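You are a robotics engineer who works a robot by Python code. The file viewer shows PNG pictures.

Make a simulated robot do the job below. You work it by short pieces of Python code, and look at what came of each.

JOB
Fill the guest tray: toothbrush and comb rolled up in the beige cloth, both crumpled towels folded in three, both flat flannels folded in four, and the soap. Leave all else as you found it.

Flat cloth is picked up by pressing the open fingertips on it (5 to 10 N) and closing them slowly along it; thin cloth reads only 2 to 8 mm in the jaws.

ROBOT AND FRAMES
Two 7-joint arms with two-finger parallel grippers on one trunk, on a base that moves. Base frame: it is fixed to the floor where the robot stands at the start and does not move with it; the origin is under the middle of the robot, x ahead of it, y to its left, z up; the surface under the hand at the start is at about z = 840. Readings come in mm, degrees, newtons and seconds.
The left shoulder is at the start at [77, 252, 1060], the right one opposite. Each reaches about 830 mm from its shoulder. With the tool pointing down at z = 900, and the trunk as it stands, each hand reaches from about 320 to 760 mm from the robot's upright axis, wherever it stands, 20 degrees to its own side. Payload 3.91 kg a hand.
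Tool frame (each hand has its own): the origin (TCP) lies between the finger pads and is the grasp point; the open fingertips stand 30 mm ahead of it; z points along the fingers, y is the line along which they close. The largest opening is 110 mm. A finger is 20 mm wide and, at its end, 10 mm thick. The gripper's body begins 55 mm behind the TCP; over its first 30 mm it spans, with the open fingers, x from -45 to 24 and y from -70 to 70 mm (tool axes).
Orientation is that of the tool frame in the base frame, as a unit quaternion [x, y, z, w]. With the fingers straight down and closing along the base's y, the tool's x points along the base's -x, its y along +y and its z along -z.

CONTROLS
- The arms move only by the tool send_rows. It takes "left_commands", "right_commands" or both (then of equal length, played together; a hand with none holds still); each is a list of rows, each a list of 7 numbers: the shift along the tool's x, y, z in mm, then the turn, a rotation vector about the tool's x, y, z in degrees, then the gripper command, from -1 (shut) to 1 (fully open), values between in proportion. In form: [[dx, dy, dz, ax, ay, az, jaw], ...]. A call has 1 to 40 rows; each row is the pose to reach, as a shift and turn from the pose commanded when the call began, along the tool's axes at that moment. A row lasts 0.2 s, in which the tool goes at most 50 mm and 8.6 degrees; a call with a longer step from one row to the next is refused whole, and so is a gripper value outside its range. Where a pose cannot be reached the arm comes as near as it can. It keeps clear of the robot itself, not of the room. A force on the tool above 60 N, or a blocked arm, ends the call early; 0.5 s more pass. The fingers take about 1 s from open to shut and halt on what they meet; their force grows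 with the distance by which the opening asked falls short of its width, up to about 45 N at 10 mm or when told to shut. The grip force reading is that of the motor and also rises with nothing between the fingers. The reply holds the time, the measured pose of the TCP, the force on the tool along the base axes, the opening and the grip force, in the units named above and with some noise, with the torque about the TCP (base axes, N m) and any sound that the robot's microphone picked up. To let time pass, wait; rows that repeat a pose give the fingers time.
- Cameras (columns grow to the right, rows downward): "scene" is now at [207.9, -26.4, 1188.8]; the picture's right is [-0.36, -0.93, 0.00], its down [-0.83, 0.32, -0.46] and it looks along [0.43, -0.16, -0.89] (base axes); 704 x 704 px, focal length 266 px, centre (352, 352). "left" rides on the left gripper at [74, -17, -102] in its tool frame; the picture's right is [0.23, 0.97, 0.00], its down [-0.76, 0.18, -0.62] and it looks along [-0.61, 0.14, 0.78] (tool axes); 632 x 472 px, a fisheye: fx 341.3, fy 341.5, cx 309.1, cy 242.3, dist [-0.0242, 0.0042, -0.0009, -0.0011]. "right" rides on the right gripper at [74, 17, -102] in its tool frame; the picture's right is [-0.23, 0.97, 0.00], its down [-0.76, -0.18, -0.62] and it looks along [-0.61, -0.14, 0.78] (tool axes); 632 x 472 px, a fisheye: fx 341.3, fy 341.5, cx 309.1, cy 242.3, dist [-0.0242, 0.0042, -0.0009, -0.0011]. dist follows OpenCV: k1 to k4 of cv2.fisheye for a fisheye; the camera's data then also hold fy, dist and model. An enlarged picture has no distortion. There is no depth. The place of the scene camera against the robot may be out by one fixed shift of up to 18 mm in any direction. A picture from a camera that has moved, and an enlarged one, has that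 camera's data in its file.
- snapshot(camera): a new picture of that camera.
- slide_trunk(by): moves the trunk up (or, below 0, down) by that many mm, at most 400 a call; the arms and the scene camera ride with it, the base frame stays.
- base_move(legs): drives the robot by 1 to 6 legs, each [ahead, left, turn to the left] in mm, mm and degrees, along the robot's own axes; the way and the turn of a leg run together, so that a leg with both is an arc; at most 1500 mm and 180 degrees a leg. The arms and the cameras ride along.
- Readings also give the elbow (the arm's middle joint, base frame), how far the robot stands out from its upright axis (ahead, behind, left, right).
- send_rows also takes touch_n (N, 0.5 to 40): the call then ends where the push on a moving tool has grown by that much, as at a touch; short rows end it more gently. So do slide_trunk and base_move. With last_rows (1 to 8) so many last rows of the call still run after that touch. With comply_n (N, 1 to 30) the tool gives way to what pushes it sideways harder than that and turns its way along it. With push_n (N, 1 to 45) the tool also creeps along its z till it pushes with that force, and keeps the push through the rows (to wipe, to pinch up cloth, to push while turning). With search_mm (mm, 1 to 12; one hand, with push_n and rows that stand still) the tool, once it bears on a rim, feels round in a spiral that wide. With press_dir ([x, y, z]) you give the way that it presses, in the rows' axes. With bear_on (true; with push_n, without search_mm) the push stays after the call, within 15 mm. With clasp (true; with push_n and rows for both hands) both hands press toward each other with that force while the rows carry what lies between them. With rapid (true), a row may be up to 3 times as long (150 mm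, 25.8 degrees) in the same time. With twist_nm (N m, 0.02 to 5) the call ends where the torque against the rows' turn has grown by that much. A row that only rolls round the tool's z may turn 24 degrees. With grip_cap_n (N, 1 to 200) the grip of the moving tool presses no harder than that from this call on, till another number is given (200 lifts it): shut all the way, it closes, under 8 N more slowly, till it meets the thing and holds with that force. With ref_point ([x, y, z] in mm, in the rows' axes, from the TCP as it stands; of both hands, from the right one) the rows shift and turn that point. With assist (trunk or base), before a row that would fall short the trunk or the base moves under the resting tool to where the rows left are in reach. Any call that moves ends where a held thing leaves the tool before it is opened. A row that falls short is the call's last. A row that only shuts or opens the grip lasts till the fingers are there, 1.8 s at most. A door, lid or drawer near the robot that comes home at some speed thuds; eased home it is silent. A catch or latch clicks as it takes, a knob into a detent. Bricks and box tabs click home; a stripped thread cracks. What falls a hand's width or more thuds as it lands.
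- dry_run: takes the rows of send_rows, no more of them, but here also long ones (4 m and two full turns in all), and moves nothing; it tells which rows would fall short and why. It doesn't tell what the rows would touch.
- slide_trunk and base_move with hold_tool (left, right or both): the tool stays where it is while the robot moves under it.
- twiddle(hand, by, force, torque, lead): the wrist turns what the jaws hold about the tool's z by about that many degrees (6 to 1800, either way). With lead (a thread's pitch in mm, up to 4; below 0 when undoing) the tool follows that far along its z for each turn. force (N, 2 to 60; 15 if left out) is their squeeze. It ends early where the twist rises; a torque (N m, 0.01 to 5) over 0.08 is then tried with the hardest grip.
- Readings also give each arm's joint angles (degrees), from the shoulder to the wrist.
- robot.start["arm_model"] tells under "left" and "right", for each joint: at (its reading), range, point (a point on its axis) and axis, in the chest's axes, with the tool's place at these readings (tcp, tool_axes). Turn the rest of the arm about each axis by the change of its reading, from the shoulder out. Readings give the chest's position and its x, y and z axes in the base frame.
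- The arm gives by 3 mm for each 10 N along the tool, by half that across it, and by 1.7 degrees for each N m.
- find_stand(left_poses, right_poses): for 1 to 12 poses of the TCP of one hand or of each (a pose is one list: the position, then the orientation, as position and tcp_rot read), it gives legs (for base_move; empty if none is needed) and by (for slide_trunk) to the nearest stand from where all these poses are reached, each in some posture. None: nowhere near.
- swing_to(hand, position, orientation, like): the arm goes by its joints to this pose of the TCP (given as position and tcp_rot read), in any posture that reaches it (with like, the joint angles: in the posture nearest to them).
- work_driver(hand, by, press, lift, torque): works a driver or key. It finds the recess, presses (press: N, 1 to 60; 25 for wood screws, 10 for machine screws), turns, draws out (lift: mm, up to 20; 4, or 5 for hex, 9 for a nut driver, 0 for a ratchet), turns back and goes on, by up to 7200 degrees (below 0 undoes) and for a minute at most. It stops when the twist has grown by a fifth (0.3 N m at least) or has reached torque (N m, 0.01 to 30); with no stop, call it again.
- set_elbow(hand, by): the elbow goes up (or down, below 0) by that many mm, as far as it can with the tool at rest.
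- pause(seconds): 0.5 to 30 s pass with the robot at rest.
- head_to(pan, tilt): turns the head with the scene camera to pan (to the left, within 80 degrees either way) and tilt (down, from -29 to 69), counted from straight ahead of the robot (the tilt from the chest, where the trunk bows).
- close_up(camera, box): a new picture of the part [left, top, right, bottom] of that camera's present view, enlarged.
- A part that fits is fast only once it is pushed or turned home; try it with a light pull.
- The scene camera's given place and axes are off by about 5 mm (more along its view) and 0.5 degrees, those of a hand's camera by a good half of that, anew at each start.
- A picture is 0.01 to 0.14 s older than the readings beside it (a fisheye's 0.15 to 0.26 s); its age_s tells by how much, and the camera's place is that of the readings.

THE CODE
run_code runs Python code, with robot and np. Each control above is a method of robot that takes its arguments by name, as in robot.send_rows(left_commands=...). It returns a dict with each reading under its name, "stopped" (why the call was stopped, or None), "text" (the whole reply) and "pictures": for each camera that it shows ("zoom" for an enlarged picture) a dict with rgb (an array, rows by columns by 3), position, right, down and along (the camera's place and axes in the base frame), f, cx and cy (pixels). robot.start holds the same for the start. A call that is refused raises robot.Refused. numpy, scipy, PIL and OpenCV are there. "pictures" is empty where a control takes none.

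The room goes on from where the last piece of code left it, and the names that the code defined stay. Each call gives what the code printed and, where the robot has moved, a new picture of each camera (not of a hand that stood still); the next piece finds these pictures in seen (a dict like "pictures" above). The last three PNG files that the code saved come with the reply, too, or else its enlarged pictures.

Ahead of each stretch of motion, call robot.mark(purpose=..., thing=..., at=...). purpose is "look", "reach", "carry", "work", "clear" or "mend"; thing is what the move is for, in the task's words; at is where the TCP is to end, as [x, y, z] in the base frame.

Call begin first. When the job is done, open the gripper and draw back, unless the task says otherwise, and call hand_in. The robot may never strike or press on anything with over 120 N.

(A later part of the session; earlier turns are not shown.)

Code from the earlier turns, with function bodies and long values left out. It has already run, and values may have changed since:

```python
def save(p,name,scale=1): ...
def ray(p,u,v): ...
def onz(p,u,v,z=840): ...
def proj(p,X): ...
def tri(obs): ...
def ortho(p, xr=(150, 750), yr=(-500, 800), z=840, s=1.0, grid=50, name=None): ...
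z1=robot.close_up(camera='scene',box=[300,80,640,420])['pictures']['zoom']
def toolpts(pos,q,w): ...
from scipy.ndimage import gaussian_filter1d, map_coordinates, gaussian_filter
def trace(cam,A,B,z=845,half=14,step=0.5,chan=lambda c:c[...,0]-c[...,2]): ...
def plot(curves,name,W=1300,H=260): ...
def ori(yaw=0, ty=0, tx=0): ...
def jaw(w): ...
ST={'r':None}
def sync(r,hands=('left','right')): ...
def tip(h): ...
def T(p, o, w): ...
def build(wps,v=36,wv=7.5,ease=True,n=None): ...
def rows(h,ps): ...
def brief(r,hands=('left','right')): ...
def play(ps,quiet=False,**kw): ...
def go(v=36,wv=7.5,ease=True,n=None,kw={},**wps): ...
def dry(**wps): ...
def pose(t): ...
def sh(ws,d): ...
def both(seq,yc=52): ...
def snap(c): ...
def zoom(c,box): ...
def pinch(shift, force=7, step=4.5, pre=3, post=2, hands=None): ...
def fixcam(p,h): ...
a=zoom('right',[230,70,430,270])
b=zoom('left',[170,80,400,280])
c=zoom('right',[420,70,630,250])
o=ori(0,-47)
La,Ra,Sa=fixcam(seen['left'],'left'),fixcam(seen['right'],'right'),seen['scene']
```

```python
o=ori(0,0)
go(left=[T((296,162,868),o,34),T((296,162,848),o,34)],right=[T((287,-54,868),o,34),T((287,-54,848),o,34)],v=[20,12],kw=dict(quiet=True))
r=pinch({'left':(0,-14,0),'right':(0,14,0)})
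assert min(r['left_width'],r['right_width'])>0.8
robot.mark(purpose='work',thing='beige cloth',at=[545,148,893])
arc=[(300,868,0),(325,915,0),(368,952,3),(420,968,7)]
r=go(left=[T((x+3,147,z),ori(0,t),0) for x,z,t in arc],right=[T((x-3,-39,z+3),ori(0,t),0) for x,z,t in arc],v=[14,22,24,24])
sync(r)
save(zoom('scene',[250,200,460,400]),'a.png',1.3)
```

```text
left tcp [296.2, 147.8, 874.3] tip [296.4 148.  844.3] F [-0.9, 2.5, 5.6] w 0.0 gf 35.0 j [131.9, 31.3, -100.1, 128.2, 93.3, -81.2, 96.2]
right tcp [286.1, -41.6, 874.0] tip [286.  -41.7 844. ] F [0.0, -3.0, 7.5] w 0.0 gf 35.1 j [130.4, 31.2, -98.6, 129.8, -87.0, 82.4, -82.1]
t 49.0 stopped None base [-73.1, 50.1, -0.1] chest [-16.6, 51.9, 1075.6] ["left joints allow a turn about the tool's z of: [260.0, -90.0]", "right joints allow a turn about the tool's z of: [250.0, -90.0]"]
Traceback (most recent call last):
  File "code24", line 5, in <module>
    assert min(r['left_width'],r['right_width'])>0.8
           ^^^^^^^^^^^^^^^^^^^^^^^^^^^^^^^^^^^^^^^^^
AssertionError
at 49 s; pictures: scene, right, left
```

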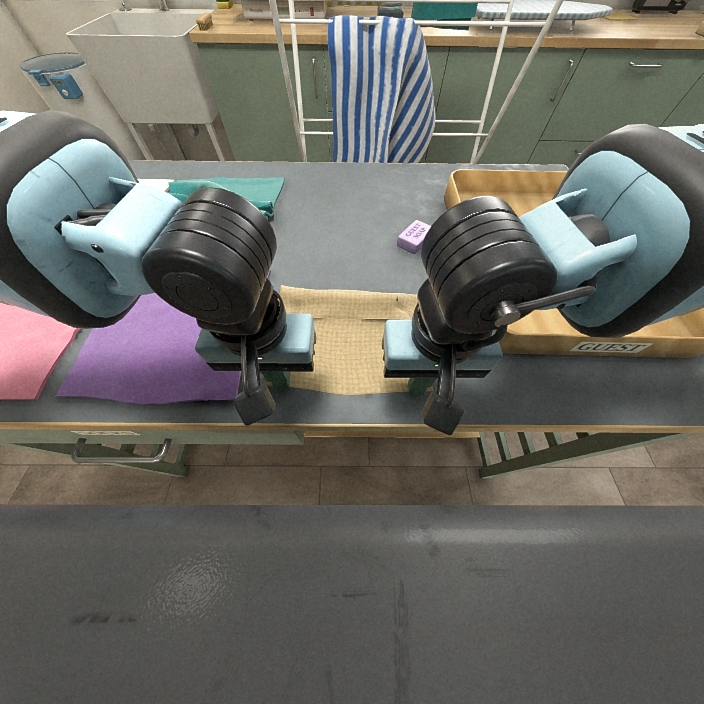

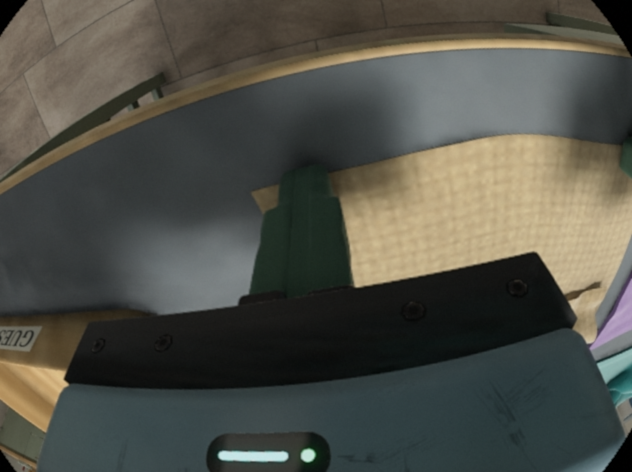

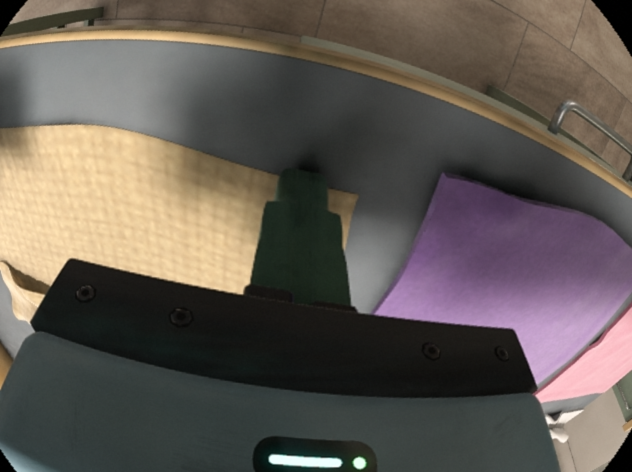

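```python
a=zoom('right',[230,120,400,260]); save(a['rgb'][::-1,::-1].copy(),'a.png')
for t in (-20,-15,-10):
    o=ori(0,t); print(t)
    dry(left=[T((306,157,856),o,38),T((306,157,846),o,38),T((306,143,846),o,0),T((325,143,915),o,0)],right=[T((297,-49,856),o,38),T((297,-49,846),o,38),T((297,-35,846),o,0),T((322,-35,915),o,0)])
```

```text
-20
every row is in reach
-15
every row is in reach
-10
every row is in reach
at 49 s; pictures: scene, a.png
```

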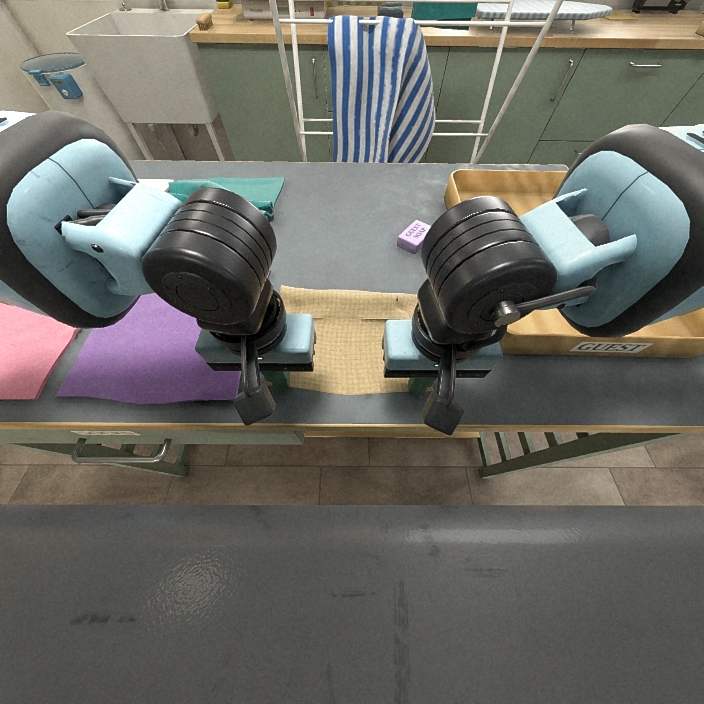

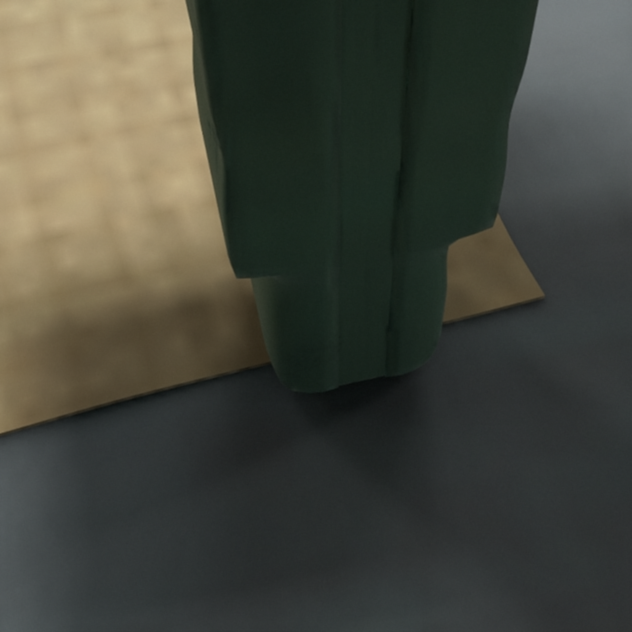

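```python
robot.mark(purpose='mend',thing='beige cloth',at=[297,145,877])
o=ori(0,-18)
r=go(left=[T((297,148,856),ori(0,-2),0),T((308,155,860),o,38)],right=[T((287,-42,856),ori(0,-2),0),T((300,-48,860),o,38)],v=[8,12])
La,Ra=fixcam(snap('left'),'left'),fixcam(snap('right'),'right')
ortho(La,xr=(250,400),yr=(60,260),z=845,s=4,grid=10,name='a.png')
ortho(Ra,xr=(250,400),yr=(-140,60),z=845,s=4,grid=10,name='b.png')
```

```text
left tcp [299.0, 154.9, 886.8] tip [308.1 154.7 858.2] F [-0.2, 0.0, -0.2] w 38.0 gf 0.1 j [135.1, 31.8, -101.6, 138.8, 76.7, -83.4, 108.0]
right tcp [291.0, -47.0, 886.3] tip [300.4 -47.  857.8] F [-0.3, 0.5, 0.3] w 38.2 gf 0.0 j [133.9, 30.7, -100.5, 140.1, -104.2, 85.4, -69.3]
t 50.6 stopped None base [-73.1, 50.1, -0.1] chest [-16.0, 52.2, 1075.6] ["left joints allow a turn about the tool's z of: [280.0, -70.0]", "right joints allow a turn about the tool's z of: [250.0, -100.0]"]
at 51 s; pictures: scene, right, left, a.png, b.png
```

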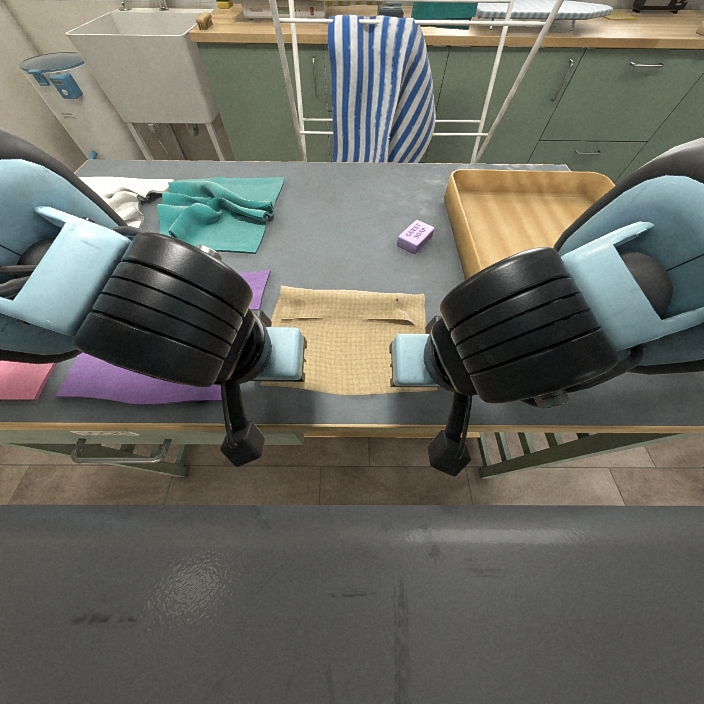

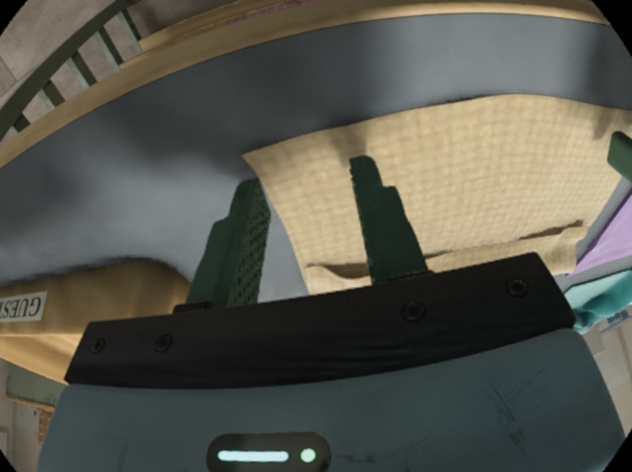

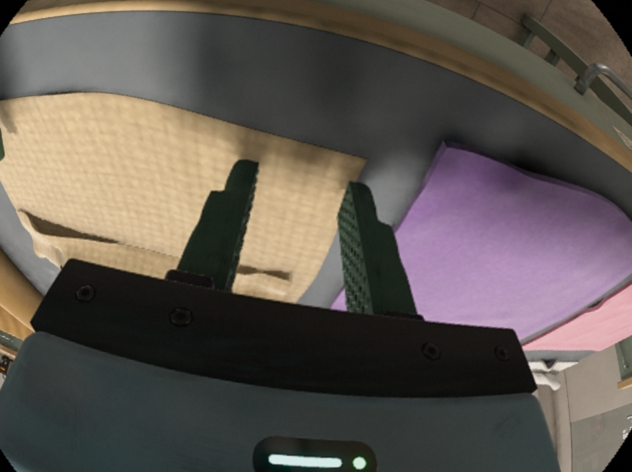

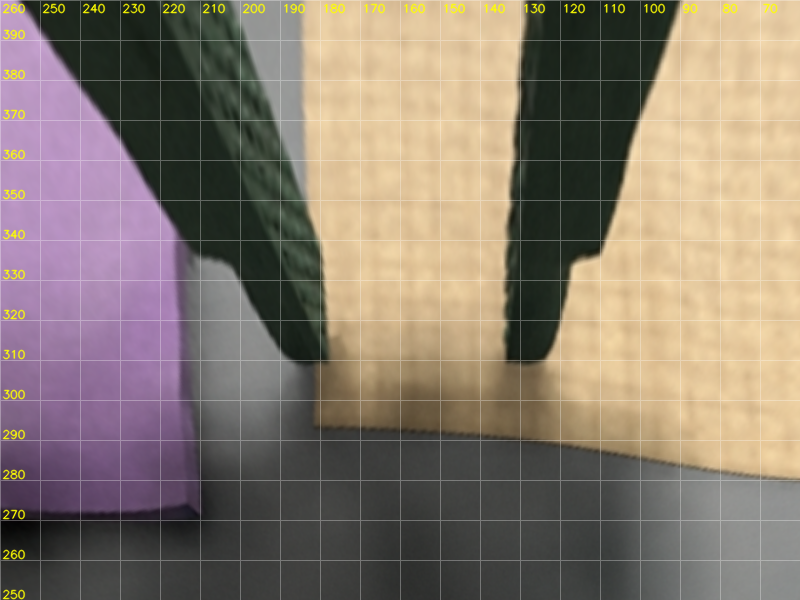

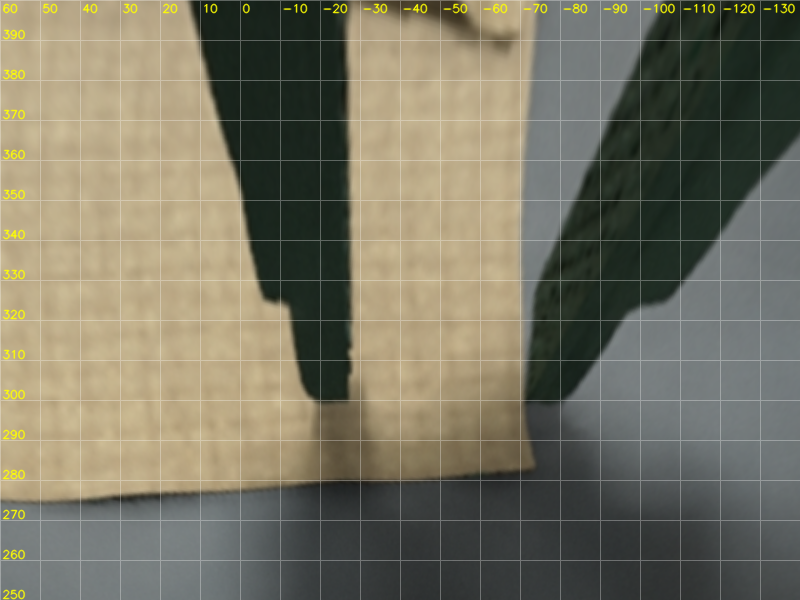

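```python
sync(ST['r'])
o=ori(0,-18)
go(left=[T((311,155,850),o,38)],right=[T((301,-47,850),o,38)],v=6,kw=dict(quiet=True))
r=pinch({'left':(0,-14,0),'right':(0,14,0)},force=8)
a=zoom('right',[230,120,400,260]); save(a['rgb'][::-1,::-1].copy(),'a.png')
a=zoom('left',[220,120,390,260]); save(a['rgb'][::-1,::-1].copy(),'b.png')
```

```text
left tcp [301.2, 141.6, 876.1] tip [310.7 141.7 847.7] F [-0.2, 4.1, 9.4] w 1.8 gf 45.2 j [133.6, 28.2, -102.7, 137.0, 74.2, -83.9, 110.0]
right tcp [291.2, -34.0, 875.2] tip [300.5 -34.1 846.7] F [0.3, -2.5, 7.1] w 1.8 gf 45.1 j [133.1, 27.4, -102.1, 138.3, -105.5, 84.9, -67.6]
t 54.6 stopped None base [-73.1, 50.1, -0.1] chest [-16.3, 52.3, 1076.1] ["left joints allow a turn about the tool's z of: [290.0, -70.0]", "right joints allow a turn about the tool's z of: [250.0, -110.0]"]
at 55 s; pictures: scene, right, left, a.png, b.png
```

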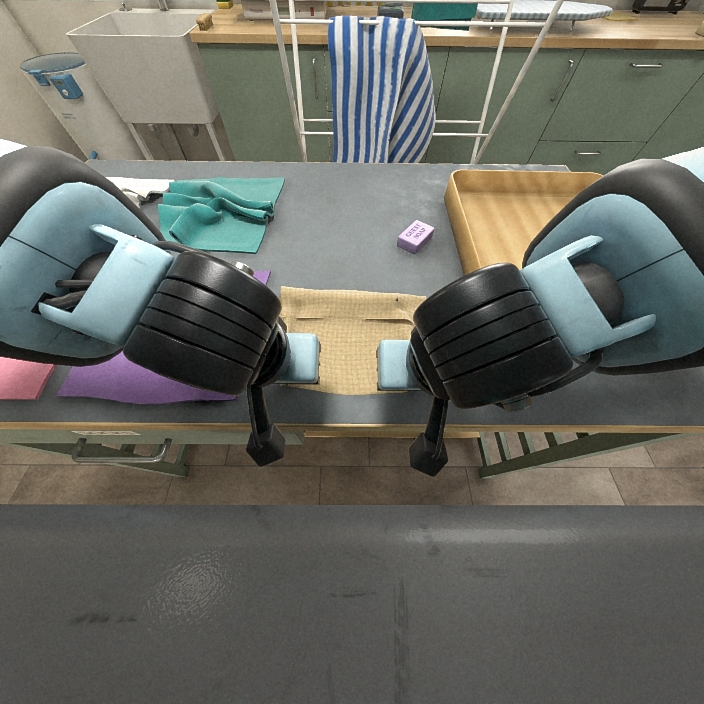

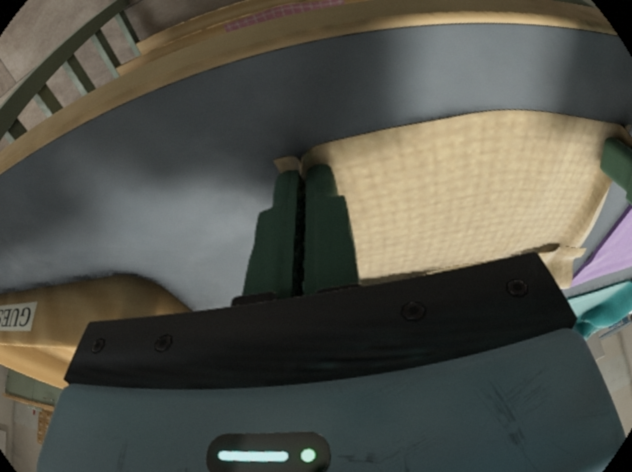

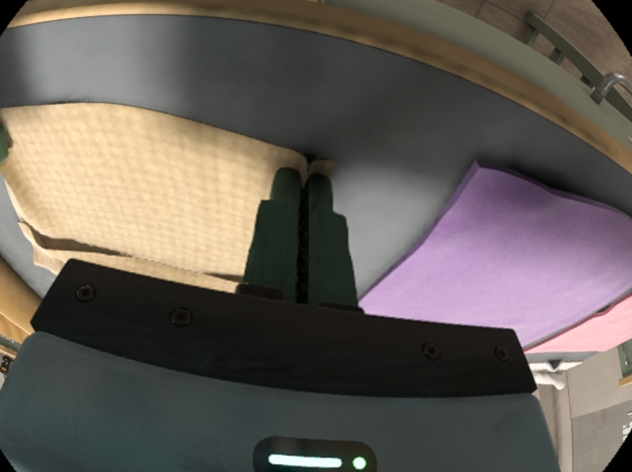

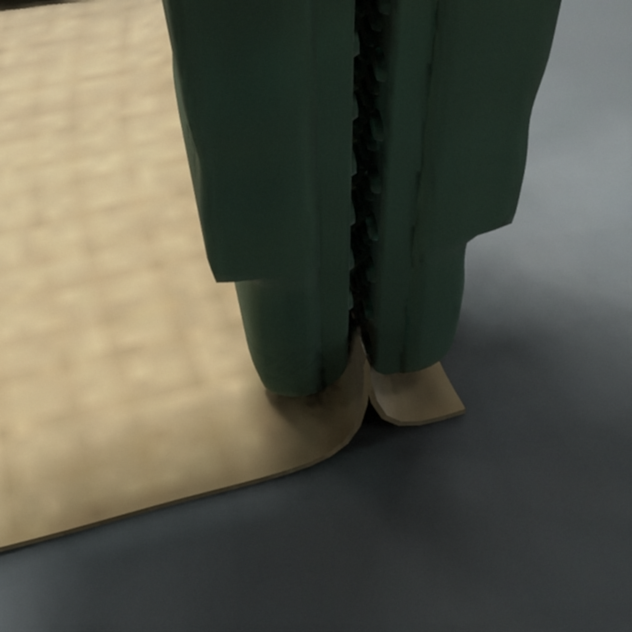

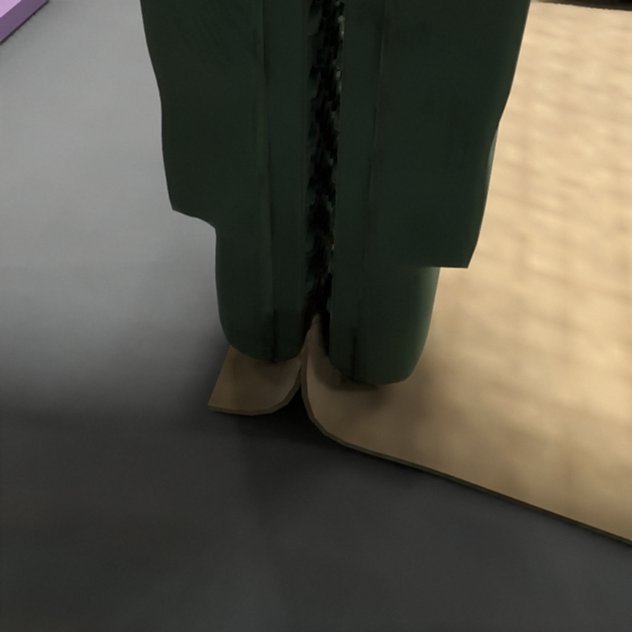

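```python
robot.mark(purpose='work',thing='beige cloth',at=[548,141,890])
arc=[(312,868,-17),(335,912,-13),(378,947,-6),(430,958,2),(478,942,9),(515,905,14)]
r=go(left=[T((x+3*(1-i/6),141.5,z),ori(0,t),0) for i,(x,z,t) in enumerate(arc)],right=[T((x-7*(1-i/6),-34.5,z+3),ori(0,t),0) for i,(x,z,t) in enumerate(arc)],v=[14,22,24,24,22,18])
sync(r)
save(zoom('scene',[250,200,460,360]),'a.png',1.3)
```

```text
left tcp [523.6, 141.6, 928.7] tip [516.1 141.4 899.7] F [0.0, 0.1, -0.3] w 1.8 gf 44.9 j [129.0, 10.6, -94.9, 55.3, 108.2, -101.0, 45.6]
right tcp [521.8, -32.7, 933.9] tip [514.4 -32.6 904.8] F [-0.4, 0.1, 0.2] w 1.8 gf 44.9 j [128.9, 10.5, -93.3, 55.9, -72.8, 102.0, -133.8]
t 58.3 stopped None base [-73.1, 50.1, -0.1] chest [-15.9, 52.1, 1075.9] ["left joints allow a turn about the tool's z of: [220.0, -130.0]", "right joints allow a turn about the tool's z of: [320.0, -40.0]"]
at 58 s; pictures: scene, right, left, a.png
```

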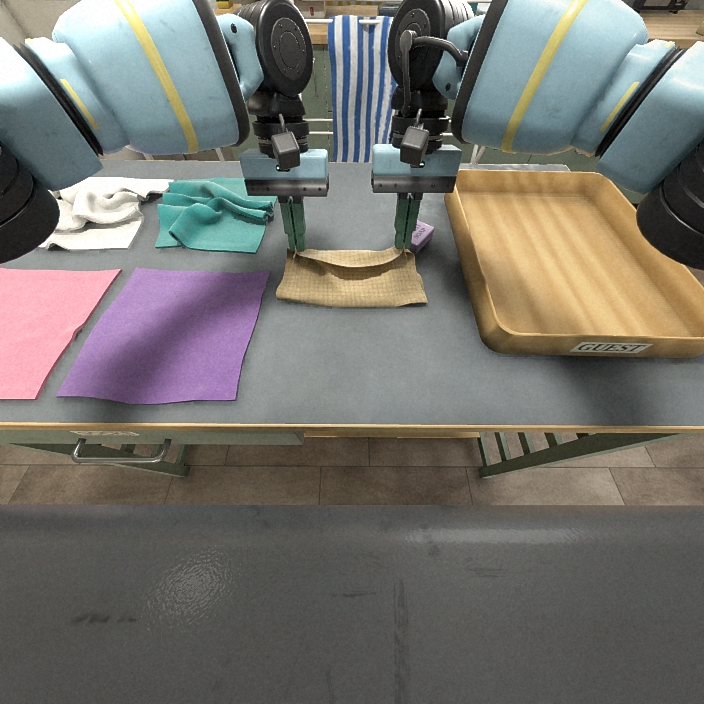

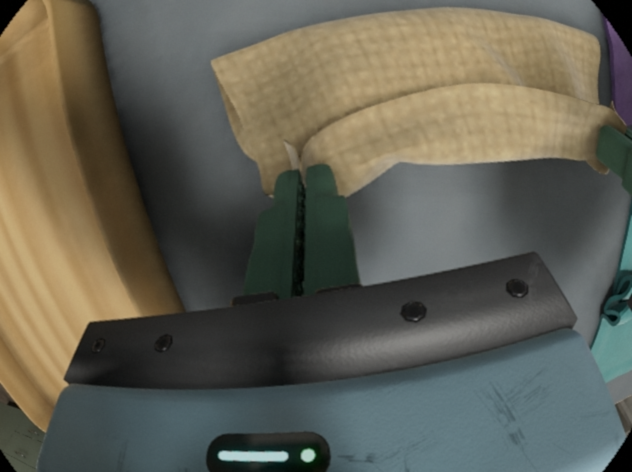

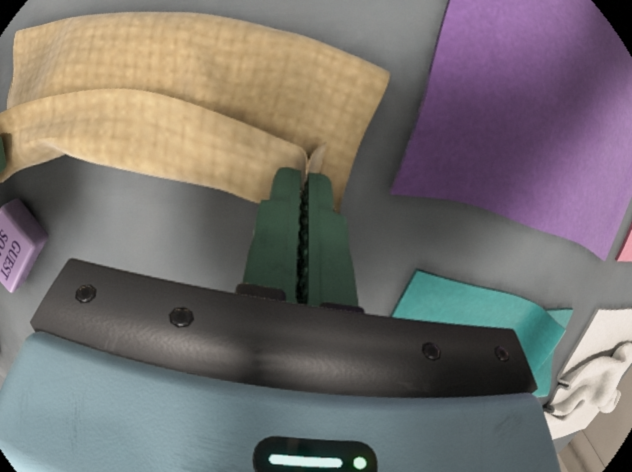

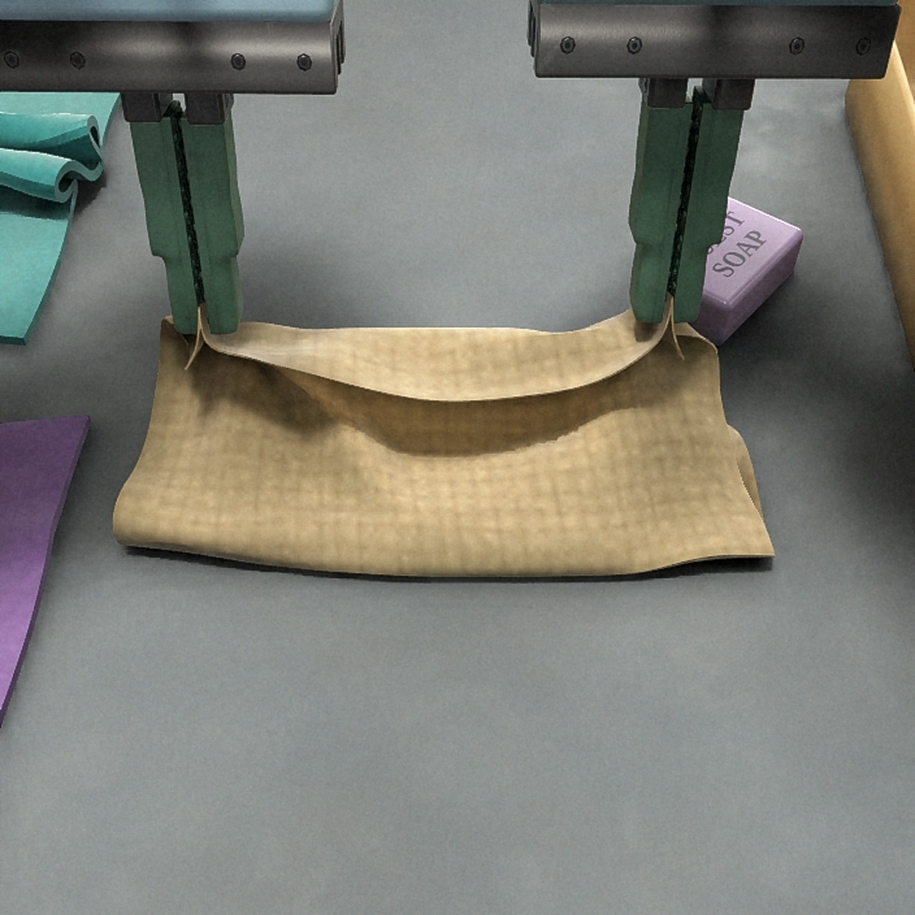

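```python
r=go(left=[T((526,142,875),ori(0,18),0),T((531,142,855),ori(0,21),0)],right=[T((524,-34,878),ori(0,18),0),T((529,-35,855),ori(0,21),0)],v=[12,9])
robot.mark(purpose='clear',thing='beige cloth',at=[540,200,960])
go(left=[T((537,149,856),ori(0,21),24)],right=[T((534,-41,856),ori(0,21),24)],n=3,ease=False,kw=dict(quiet=True))
r=go(left=[T((545,153,885),ori(0,20),30),T((520,215,965),ori(0,5),40)],right=[T((541,-42,885),ori(0,20),30),T((500,-10,945),ori(-35,5),60)],v=[16,32])
S3=snap('scene'); za=zoom('scene',[250,200,460,360])
save(za,'a.png',1.3)
ortho(za,xr=(380,620),yr=(-110,210),z=852,s=3,grid=20,name='b.png')
```

```text
left tcp [541.8, 141.8, 884.1] tip [531.1 141.9 856.1] F [-0.5, 0.0, 2.0] w 1.8 gf 45.4 j [123.4, 0.7, -96.0, 33.1, 106.8, -105.6, 33.1]
right tcp [539.6, -35.3, 884.4] tip [529.1 -35.2 856.3] F [-0.8, -0.7, 2.3] w 1.8 gf 45.1 j [123.3, 2.2, -95.0, 36.1, -73.5, 105.0, -144.7]
t 60.1 stopped None base [-73.1, 50.1, -0.1] chest [-16.2, 51.9, 1076.0] ["left joints allow a turn about the tool's z of: [200.0, -140.0]", "right joints allow a turn about the tool's z of: [320.0, -20.0]"]
left tcp [523.0, 214.7, 995.1] tip [520.5 214.6 965.2] F [0.3, 0.2, -0.1] w 40.6 gf 0.1 j [136.3, 24.2, -93.4, 70.2, 105.0, -100.0, 46.7]
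right tcp [502.6, -10.0, 975.3] tip [500.1 -10.  945.4] F [0.0, 0.2, 0.1] w 60.6 gf 0.0 j [136.0, 13.6, -95.5, 69.9, -72.5, 95.2, -88.5]
t 63.5 stopped None base [-73.1, 50.1, -0.1] chest [-15.7, 52.1, 1076.7] ["left joints allow a turn about the tool's z of: [220.0, -130.0]", "right joints allow a turn about the tool's z of: [280.0, -80.0]"]
at 64 s; pictures: scene, right, left, a.png, b.png
```

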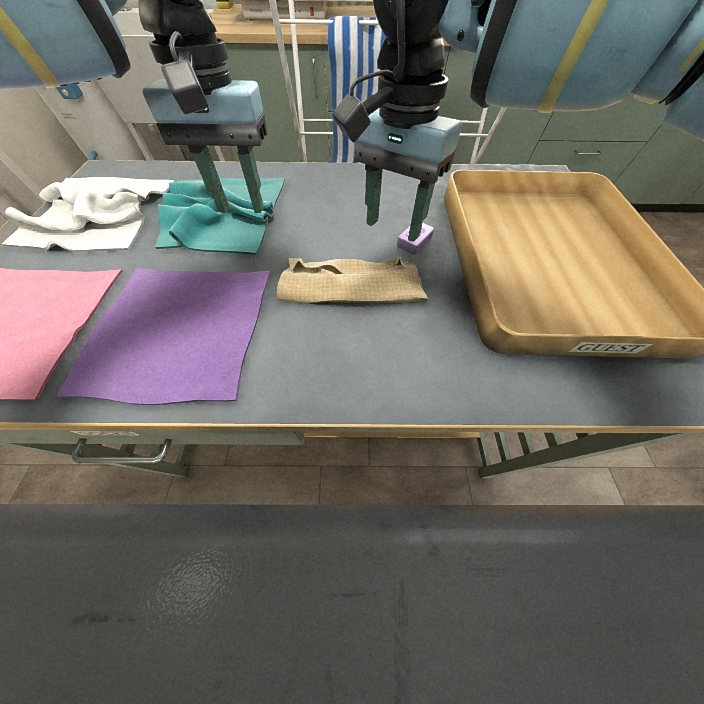

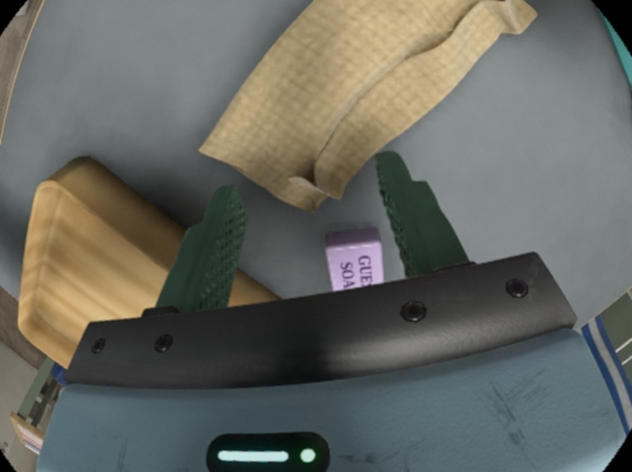

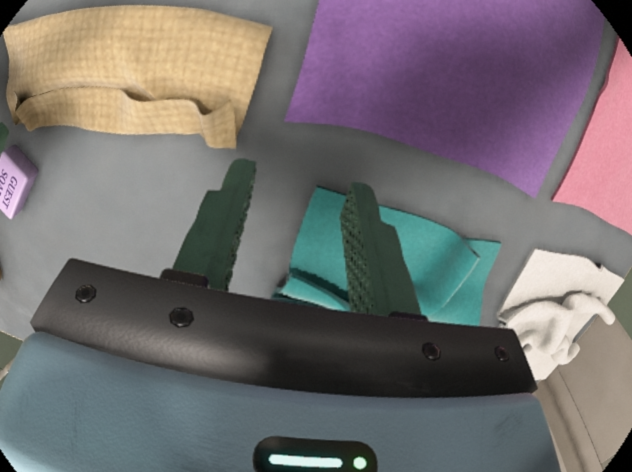

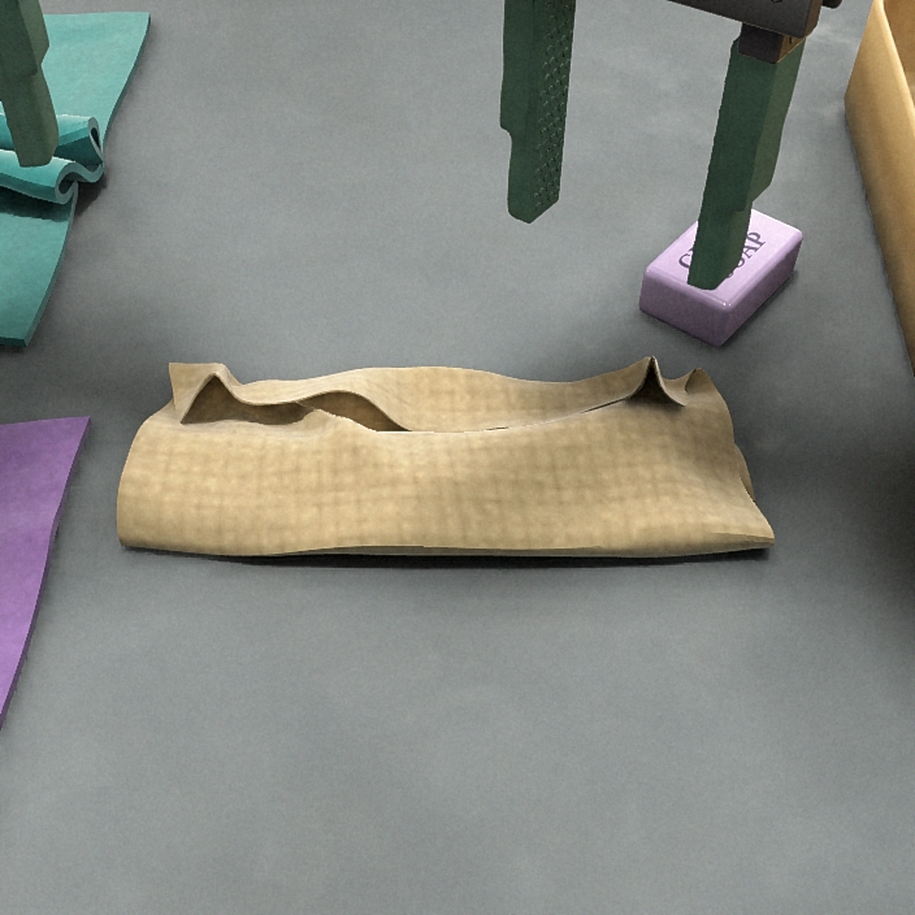

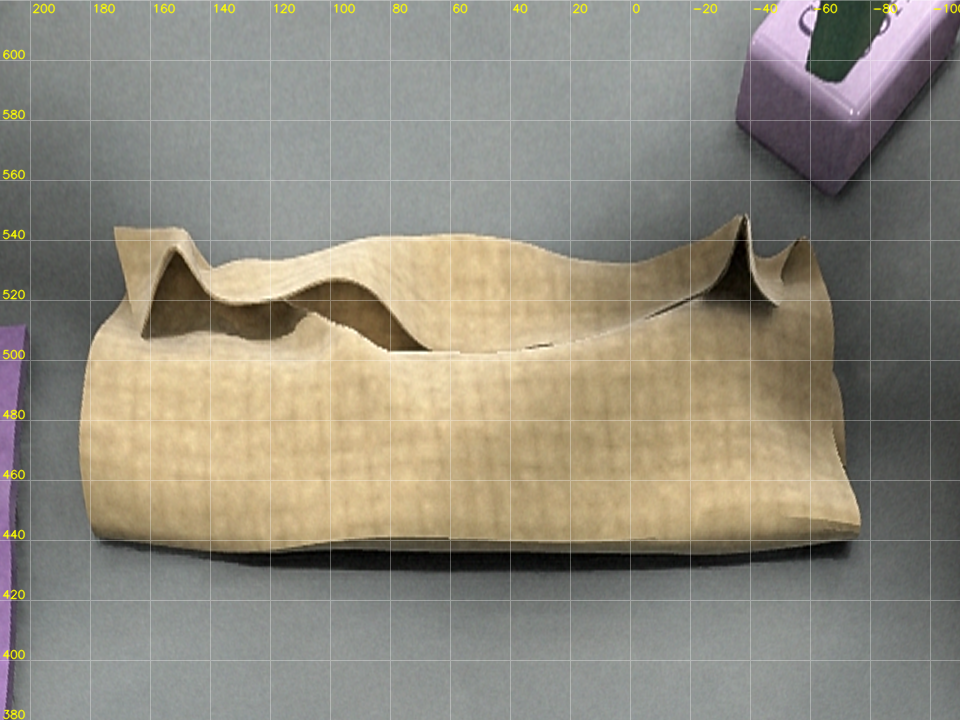

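```python
from scipy.ndimage import uniform_filter
def boxfor(cam,pts,m=8):
    uv=proj(cam,np.array(pts,float)); H,Wd=cam['rgb'].shape[:2]
    return [max(0,uv[:,0].min()-m),max(0,uv[:,1].min()-m),min(Wd,uv[:,0].max()+m),min(H,uv[:,1].max()+m)]
def look(c,xr,yr,z=(845,870)):
    p=snap(c); b=boxfor(p,[(x,y,zz) for x in xr for y in yr for zz in z]); q=zoom(c,b)
    if c!='scene':
        sft={'left':(3.3,0.3),'right':(0.0,1.8)}[c]; q=dict(q); q['position']=np.array(q['position'])+sft[0]*np.array(p['right'])+sft[1]*np.array(p['down'])
    return q
def sweep(A,B,xr,yr,zs,s=2,win=25,offs=((0,0),)):
    sc=np.full((len(zs),int((xr[1]-xr[0])*s),int((yr[1]-yr[0])*s)),-1.)
    def prep(p,z,d=(0,0)):
        g=ortho(p,(xr[0]+d[0],xr[1]+d[0]),(yr[0]+d[1],yr[1]+d[1]),z,s,0).astype(np.float32).mean(2)
        g=gaussian_filter(g,0.8)-gaussian_filter(g,4); return g[:sc.shape[1],:sc.shape[2]]
    for i,z in enumerate(zs):
        a=prep(A,z)
        for d in offs:
            b=prep(B,z,d)
            sc[i]=np.maximum(sc[i],uniform_filter(a*b,win)/np.sqrt(uniform_filter(a*a,win)*uniform_filter(b*b,win)+1e-3))
    return np.array(zs)[sc.argmax(0)],sc.max(0)
xr,yr=(420,560),(-20,140)
zl,zr,zs_=look('left',xr,yr),look('right',xr,yr),look('scene',xr,yr)
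ims=[ortho(p,xr,(-90,200),z=860,s=3,grid=20) for p in (zl,zr)]
save(np.vstack(ims),'a.png')
Z,C=sweep(zl,zr,xr,yr,np.arange(842,885,1.),offs=[(d,0) for d in(-6,-5,-4,-3,-2,-1,0,1)])
for y in (120,90,60,30,0):
    c=int((yr[1]-y)*2); print(y,' '.join(f"{x}:{Z[int((xr[1]-x)*2),c]:.0f}({C[int((xr[1]-x)*2),c]:.1f})" for x in range(440,545,8)))
```

```text
120 440:842(0.6) 448:844(0.8) 456:862(0.9) 464:863(0.9) 472:864(0.9) 480:865(0.9) 488:865(0.9) 496:864(0.6) 504:872(0.9) 512:861(1.0) 520:860(0.9) 528:858(0.8) 536:863(0.9) 544:873(1.0)
90 440:847(1.0) 448:862(0.9) 456:863(0.9) 464:863(0.9) 472:865(0.9) 480:866(0.8) 488:868(0.8) 496:868(0.8) 504:876(0.7) 512:871(0.9) 520:866(0.9) 528:865(0.6) 536:871(0.9) 544:857(1.0)
60 440:848(1.0) 448:877(0.9) 456:867(0.8) 464:869(0.9) 472:869(0.9) 480:868(0.9) 488:866(0.8) 496:864(0.8) 504:864(0.9) 512:852(0.9) 520:853(1.0) 528:853(0.9) 536:854(0.9) 544:884(1.0)
30 440:848(1.0) 448:884(0.9) 456:865(0.8) 464:868(0.8) 472:869(0.9) 480:870(0.9) 488:870(1.0) 496:868(0.8) 504:867(0.9) 512:857(1.0) 520:853(0.9) 528:854(0.9) 536:854(1.0) 544:854(1.0)
0 440:861(0.9) 448:862(0.9) 456:864(0.9) 464:866(0.9) 472:868(0.8) 480:869(0.9) 488:872(0.9) 496:872(0.9) 504:870(0.7) 512:862(0.9) 520:857(0.8) 528:854(0.9) 536:853(0.9) 544:842(0.9)
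at 64 s; pictures: a.png
```

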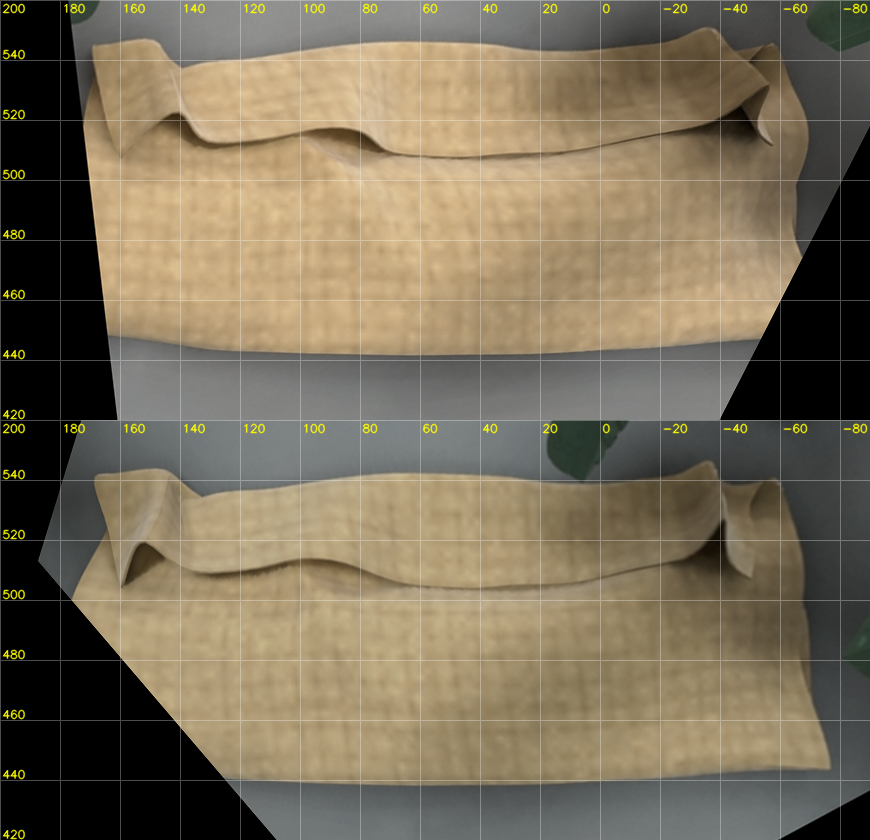

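```python
zt=zoom('scene',[430,130,704,404])
ims=[ortho(p,(300,860),(-560,-120),z=z,s=1.5,grid=20) for p,z in ((zt,850),(zt,895))]
save(np.hstack(ims),'a.png')
ims=[ortho(p,(300,860),(-560,-120),z=z,s=1.5,grid=20) for p,z in ((z1,850),(z1,895))]
save(np.hstack(ims),'b.png')
```

```text
at 64 s; pictures: a.png, b.png
```

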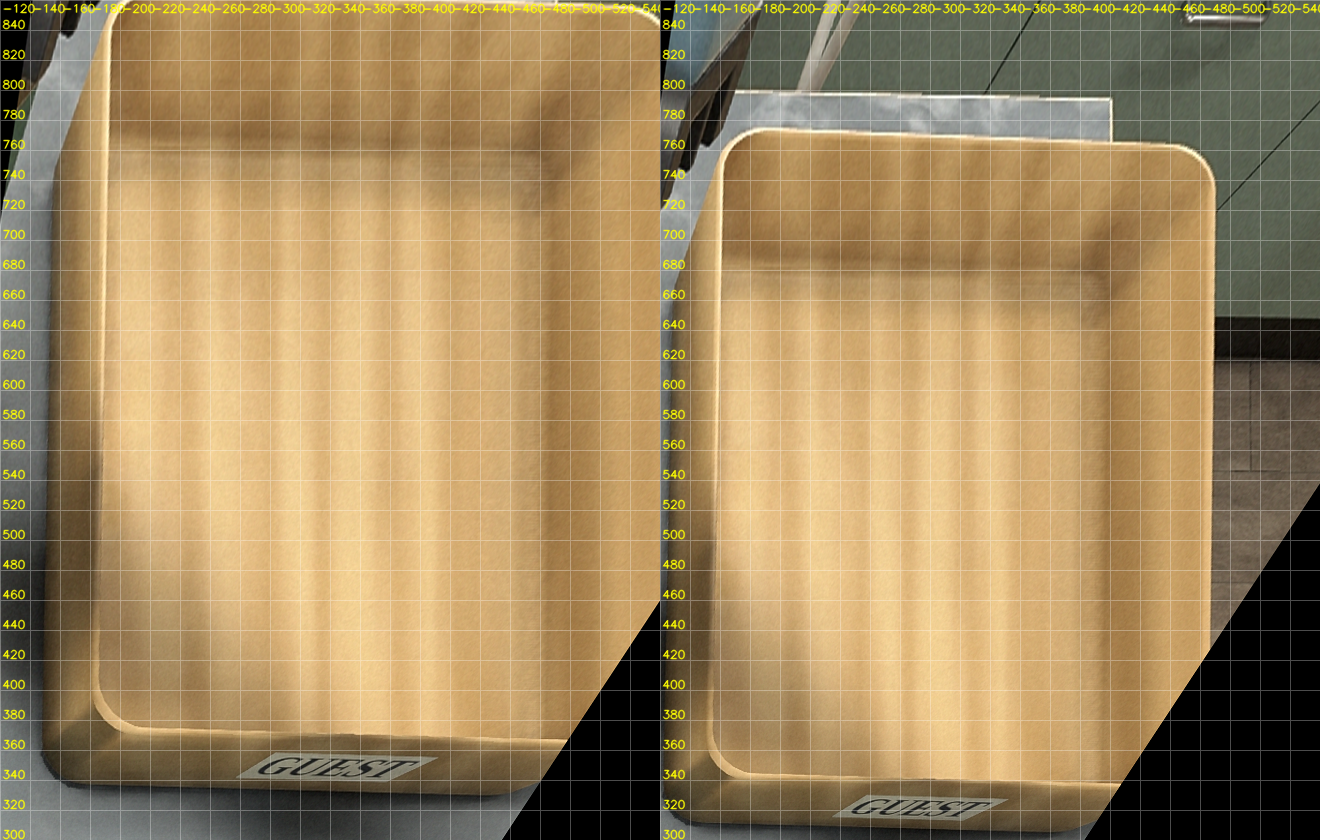

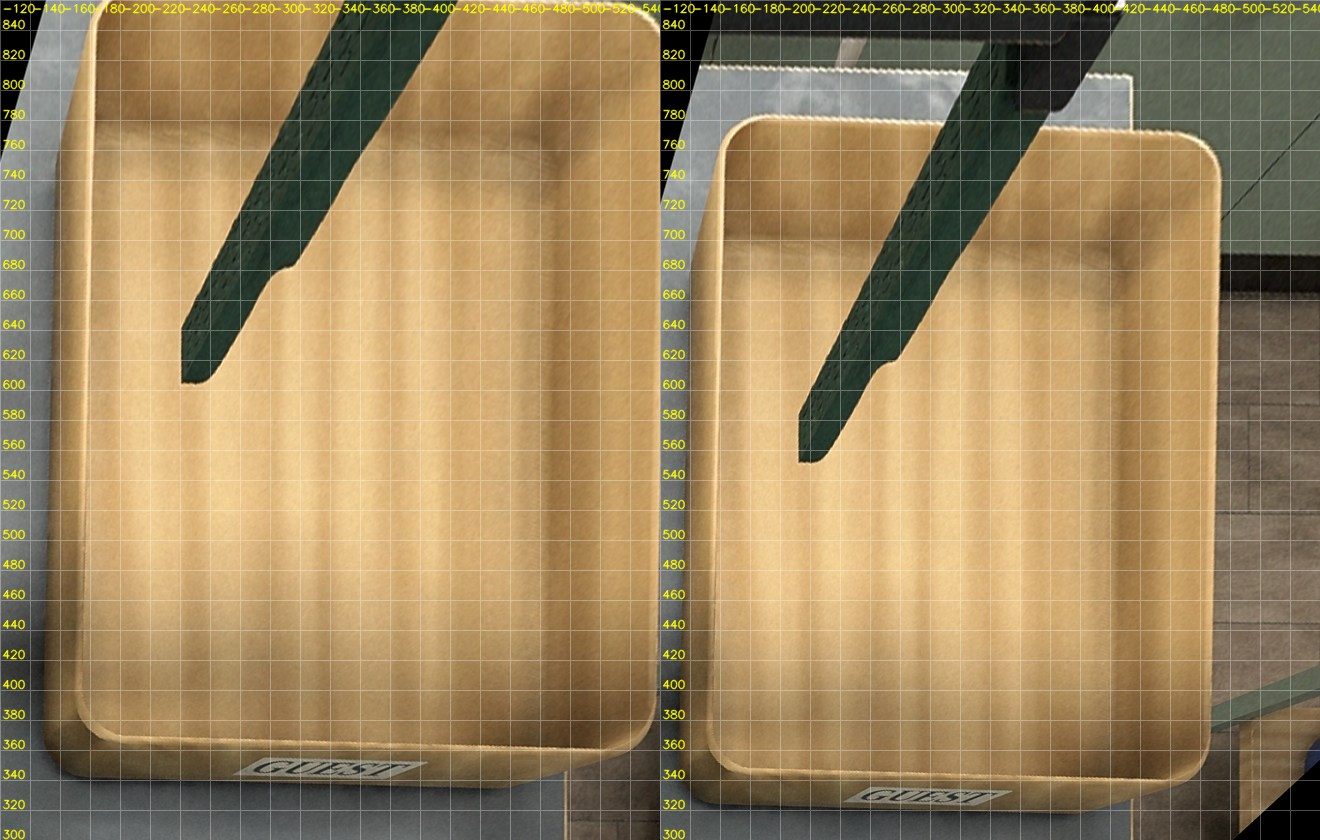

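```python
robot.mark(purpose='reach',thing='rolled beige cloth',at=[470,52,878])
r=go(right=[T((470,50,895),ori(-90),76)],left=[T((520,290,965),ori(0),45)])
zr=look('right',(420,560),(0,130))
a=ortho(zr,(420,560),(-20,140),z=856,s=5,grid=10,name='a.png')
save(zr,'b.png',1.5)
```

```text
right tcp [470.7, 50.0, 925.0] tip [470.8  50.  895. ] F [-0.4, 0.2, 0.2] w 75.7 gf 0.1 j [136.7, 8.8, -102.5, 78.6, -73.8, 83.2, -22.2]
left tcp [519.8, 289.4, 996.0] tip [519.8 289.5 966. ] F [-0.1, -0.1, -0.2] w 43.6 gf 0.1 j [138.2, 35.7, -95.0, 78.6, 101.8, -97.1, 43.0]
t 65.7 stopped None base [-73.1, 50.1, -0.1] chest [-15.7, 51.9, 1075.9] ["left joints allow a turn about the tool's z of: [210.0, -130.0]", "right joints allow a turn about the tool's z of: [210.0, -150.0]"]
at 66 s; pictures: scene, right, left, a.png, b.png
```

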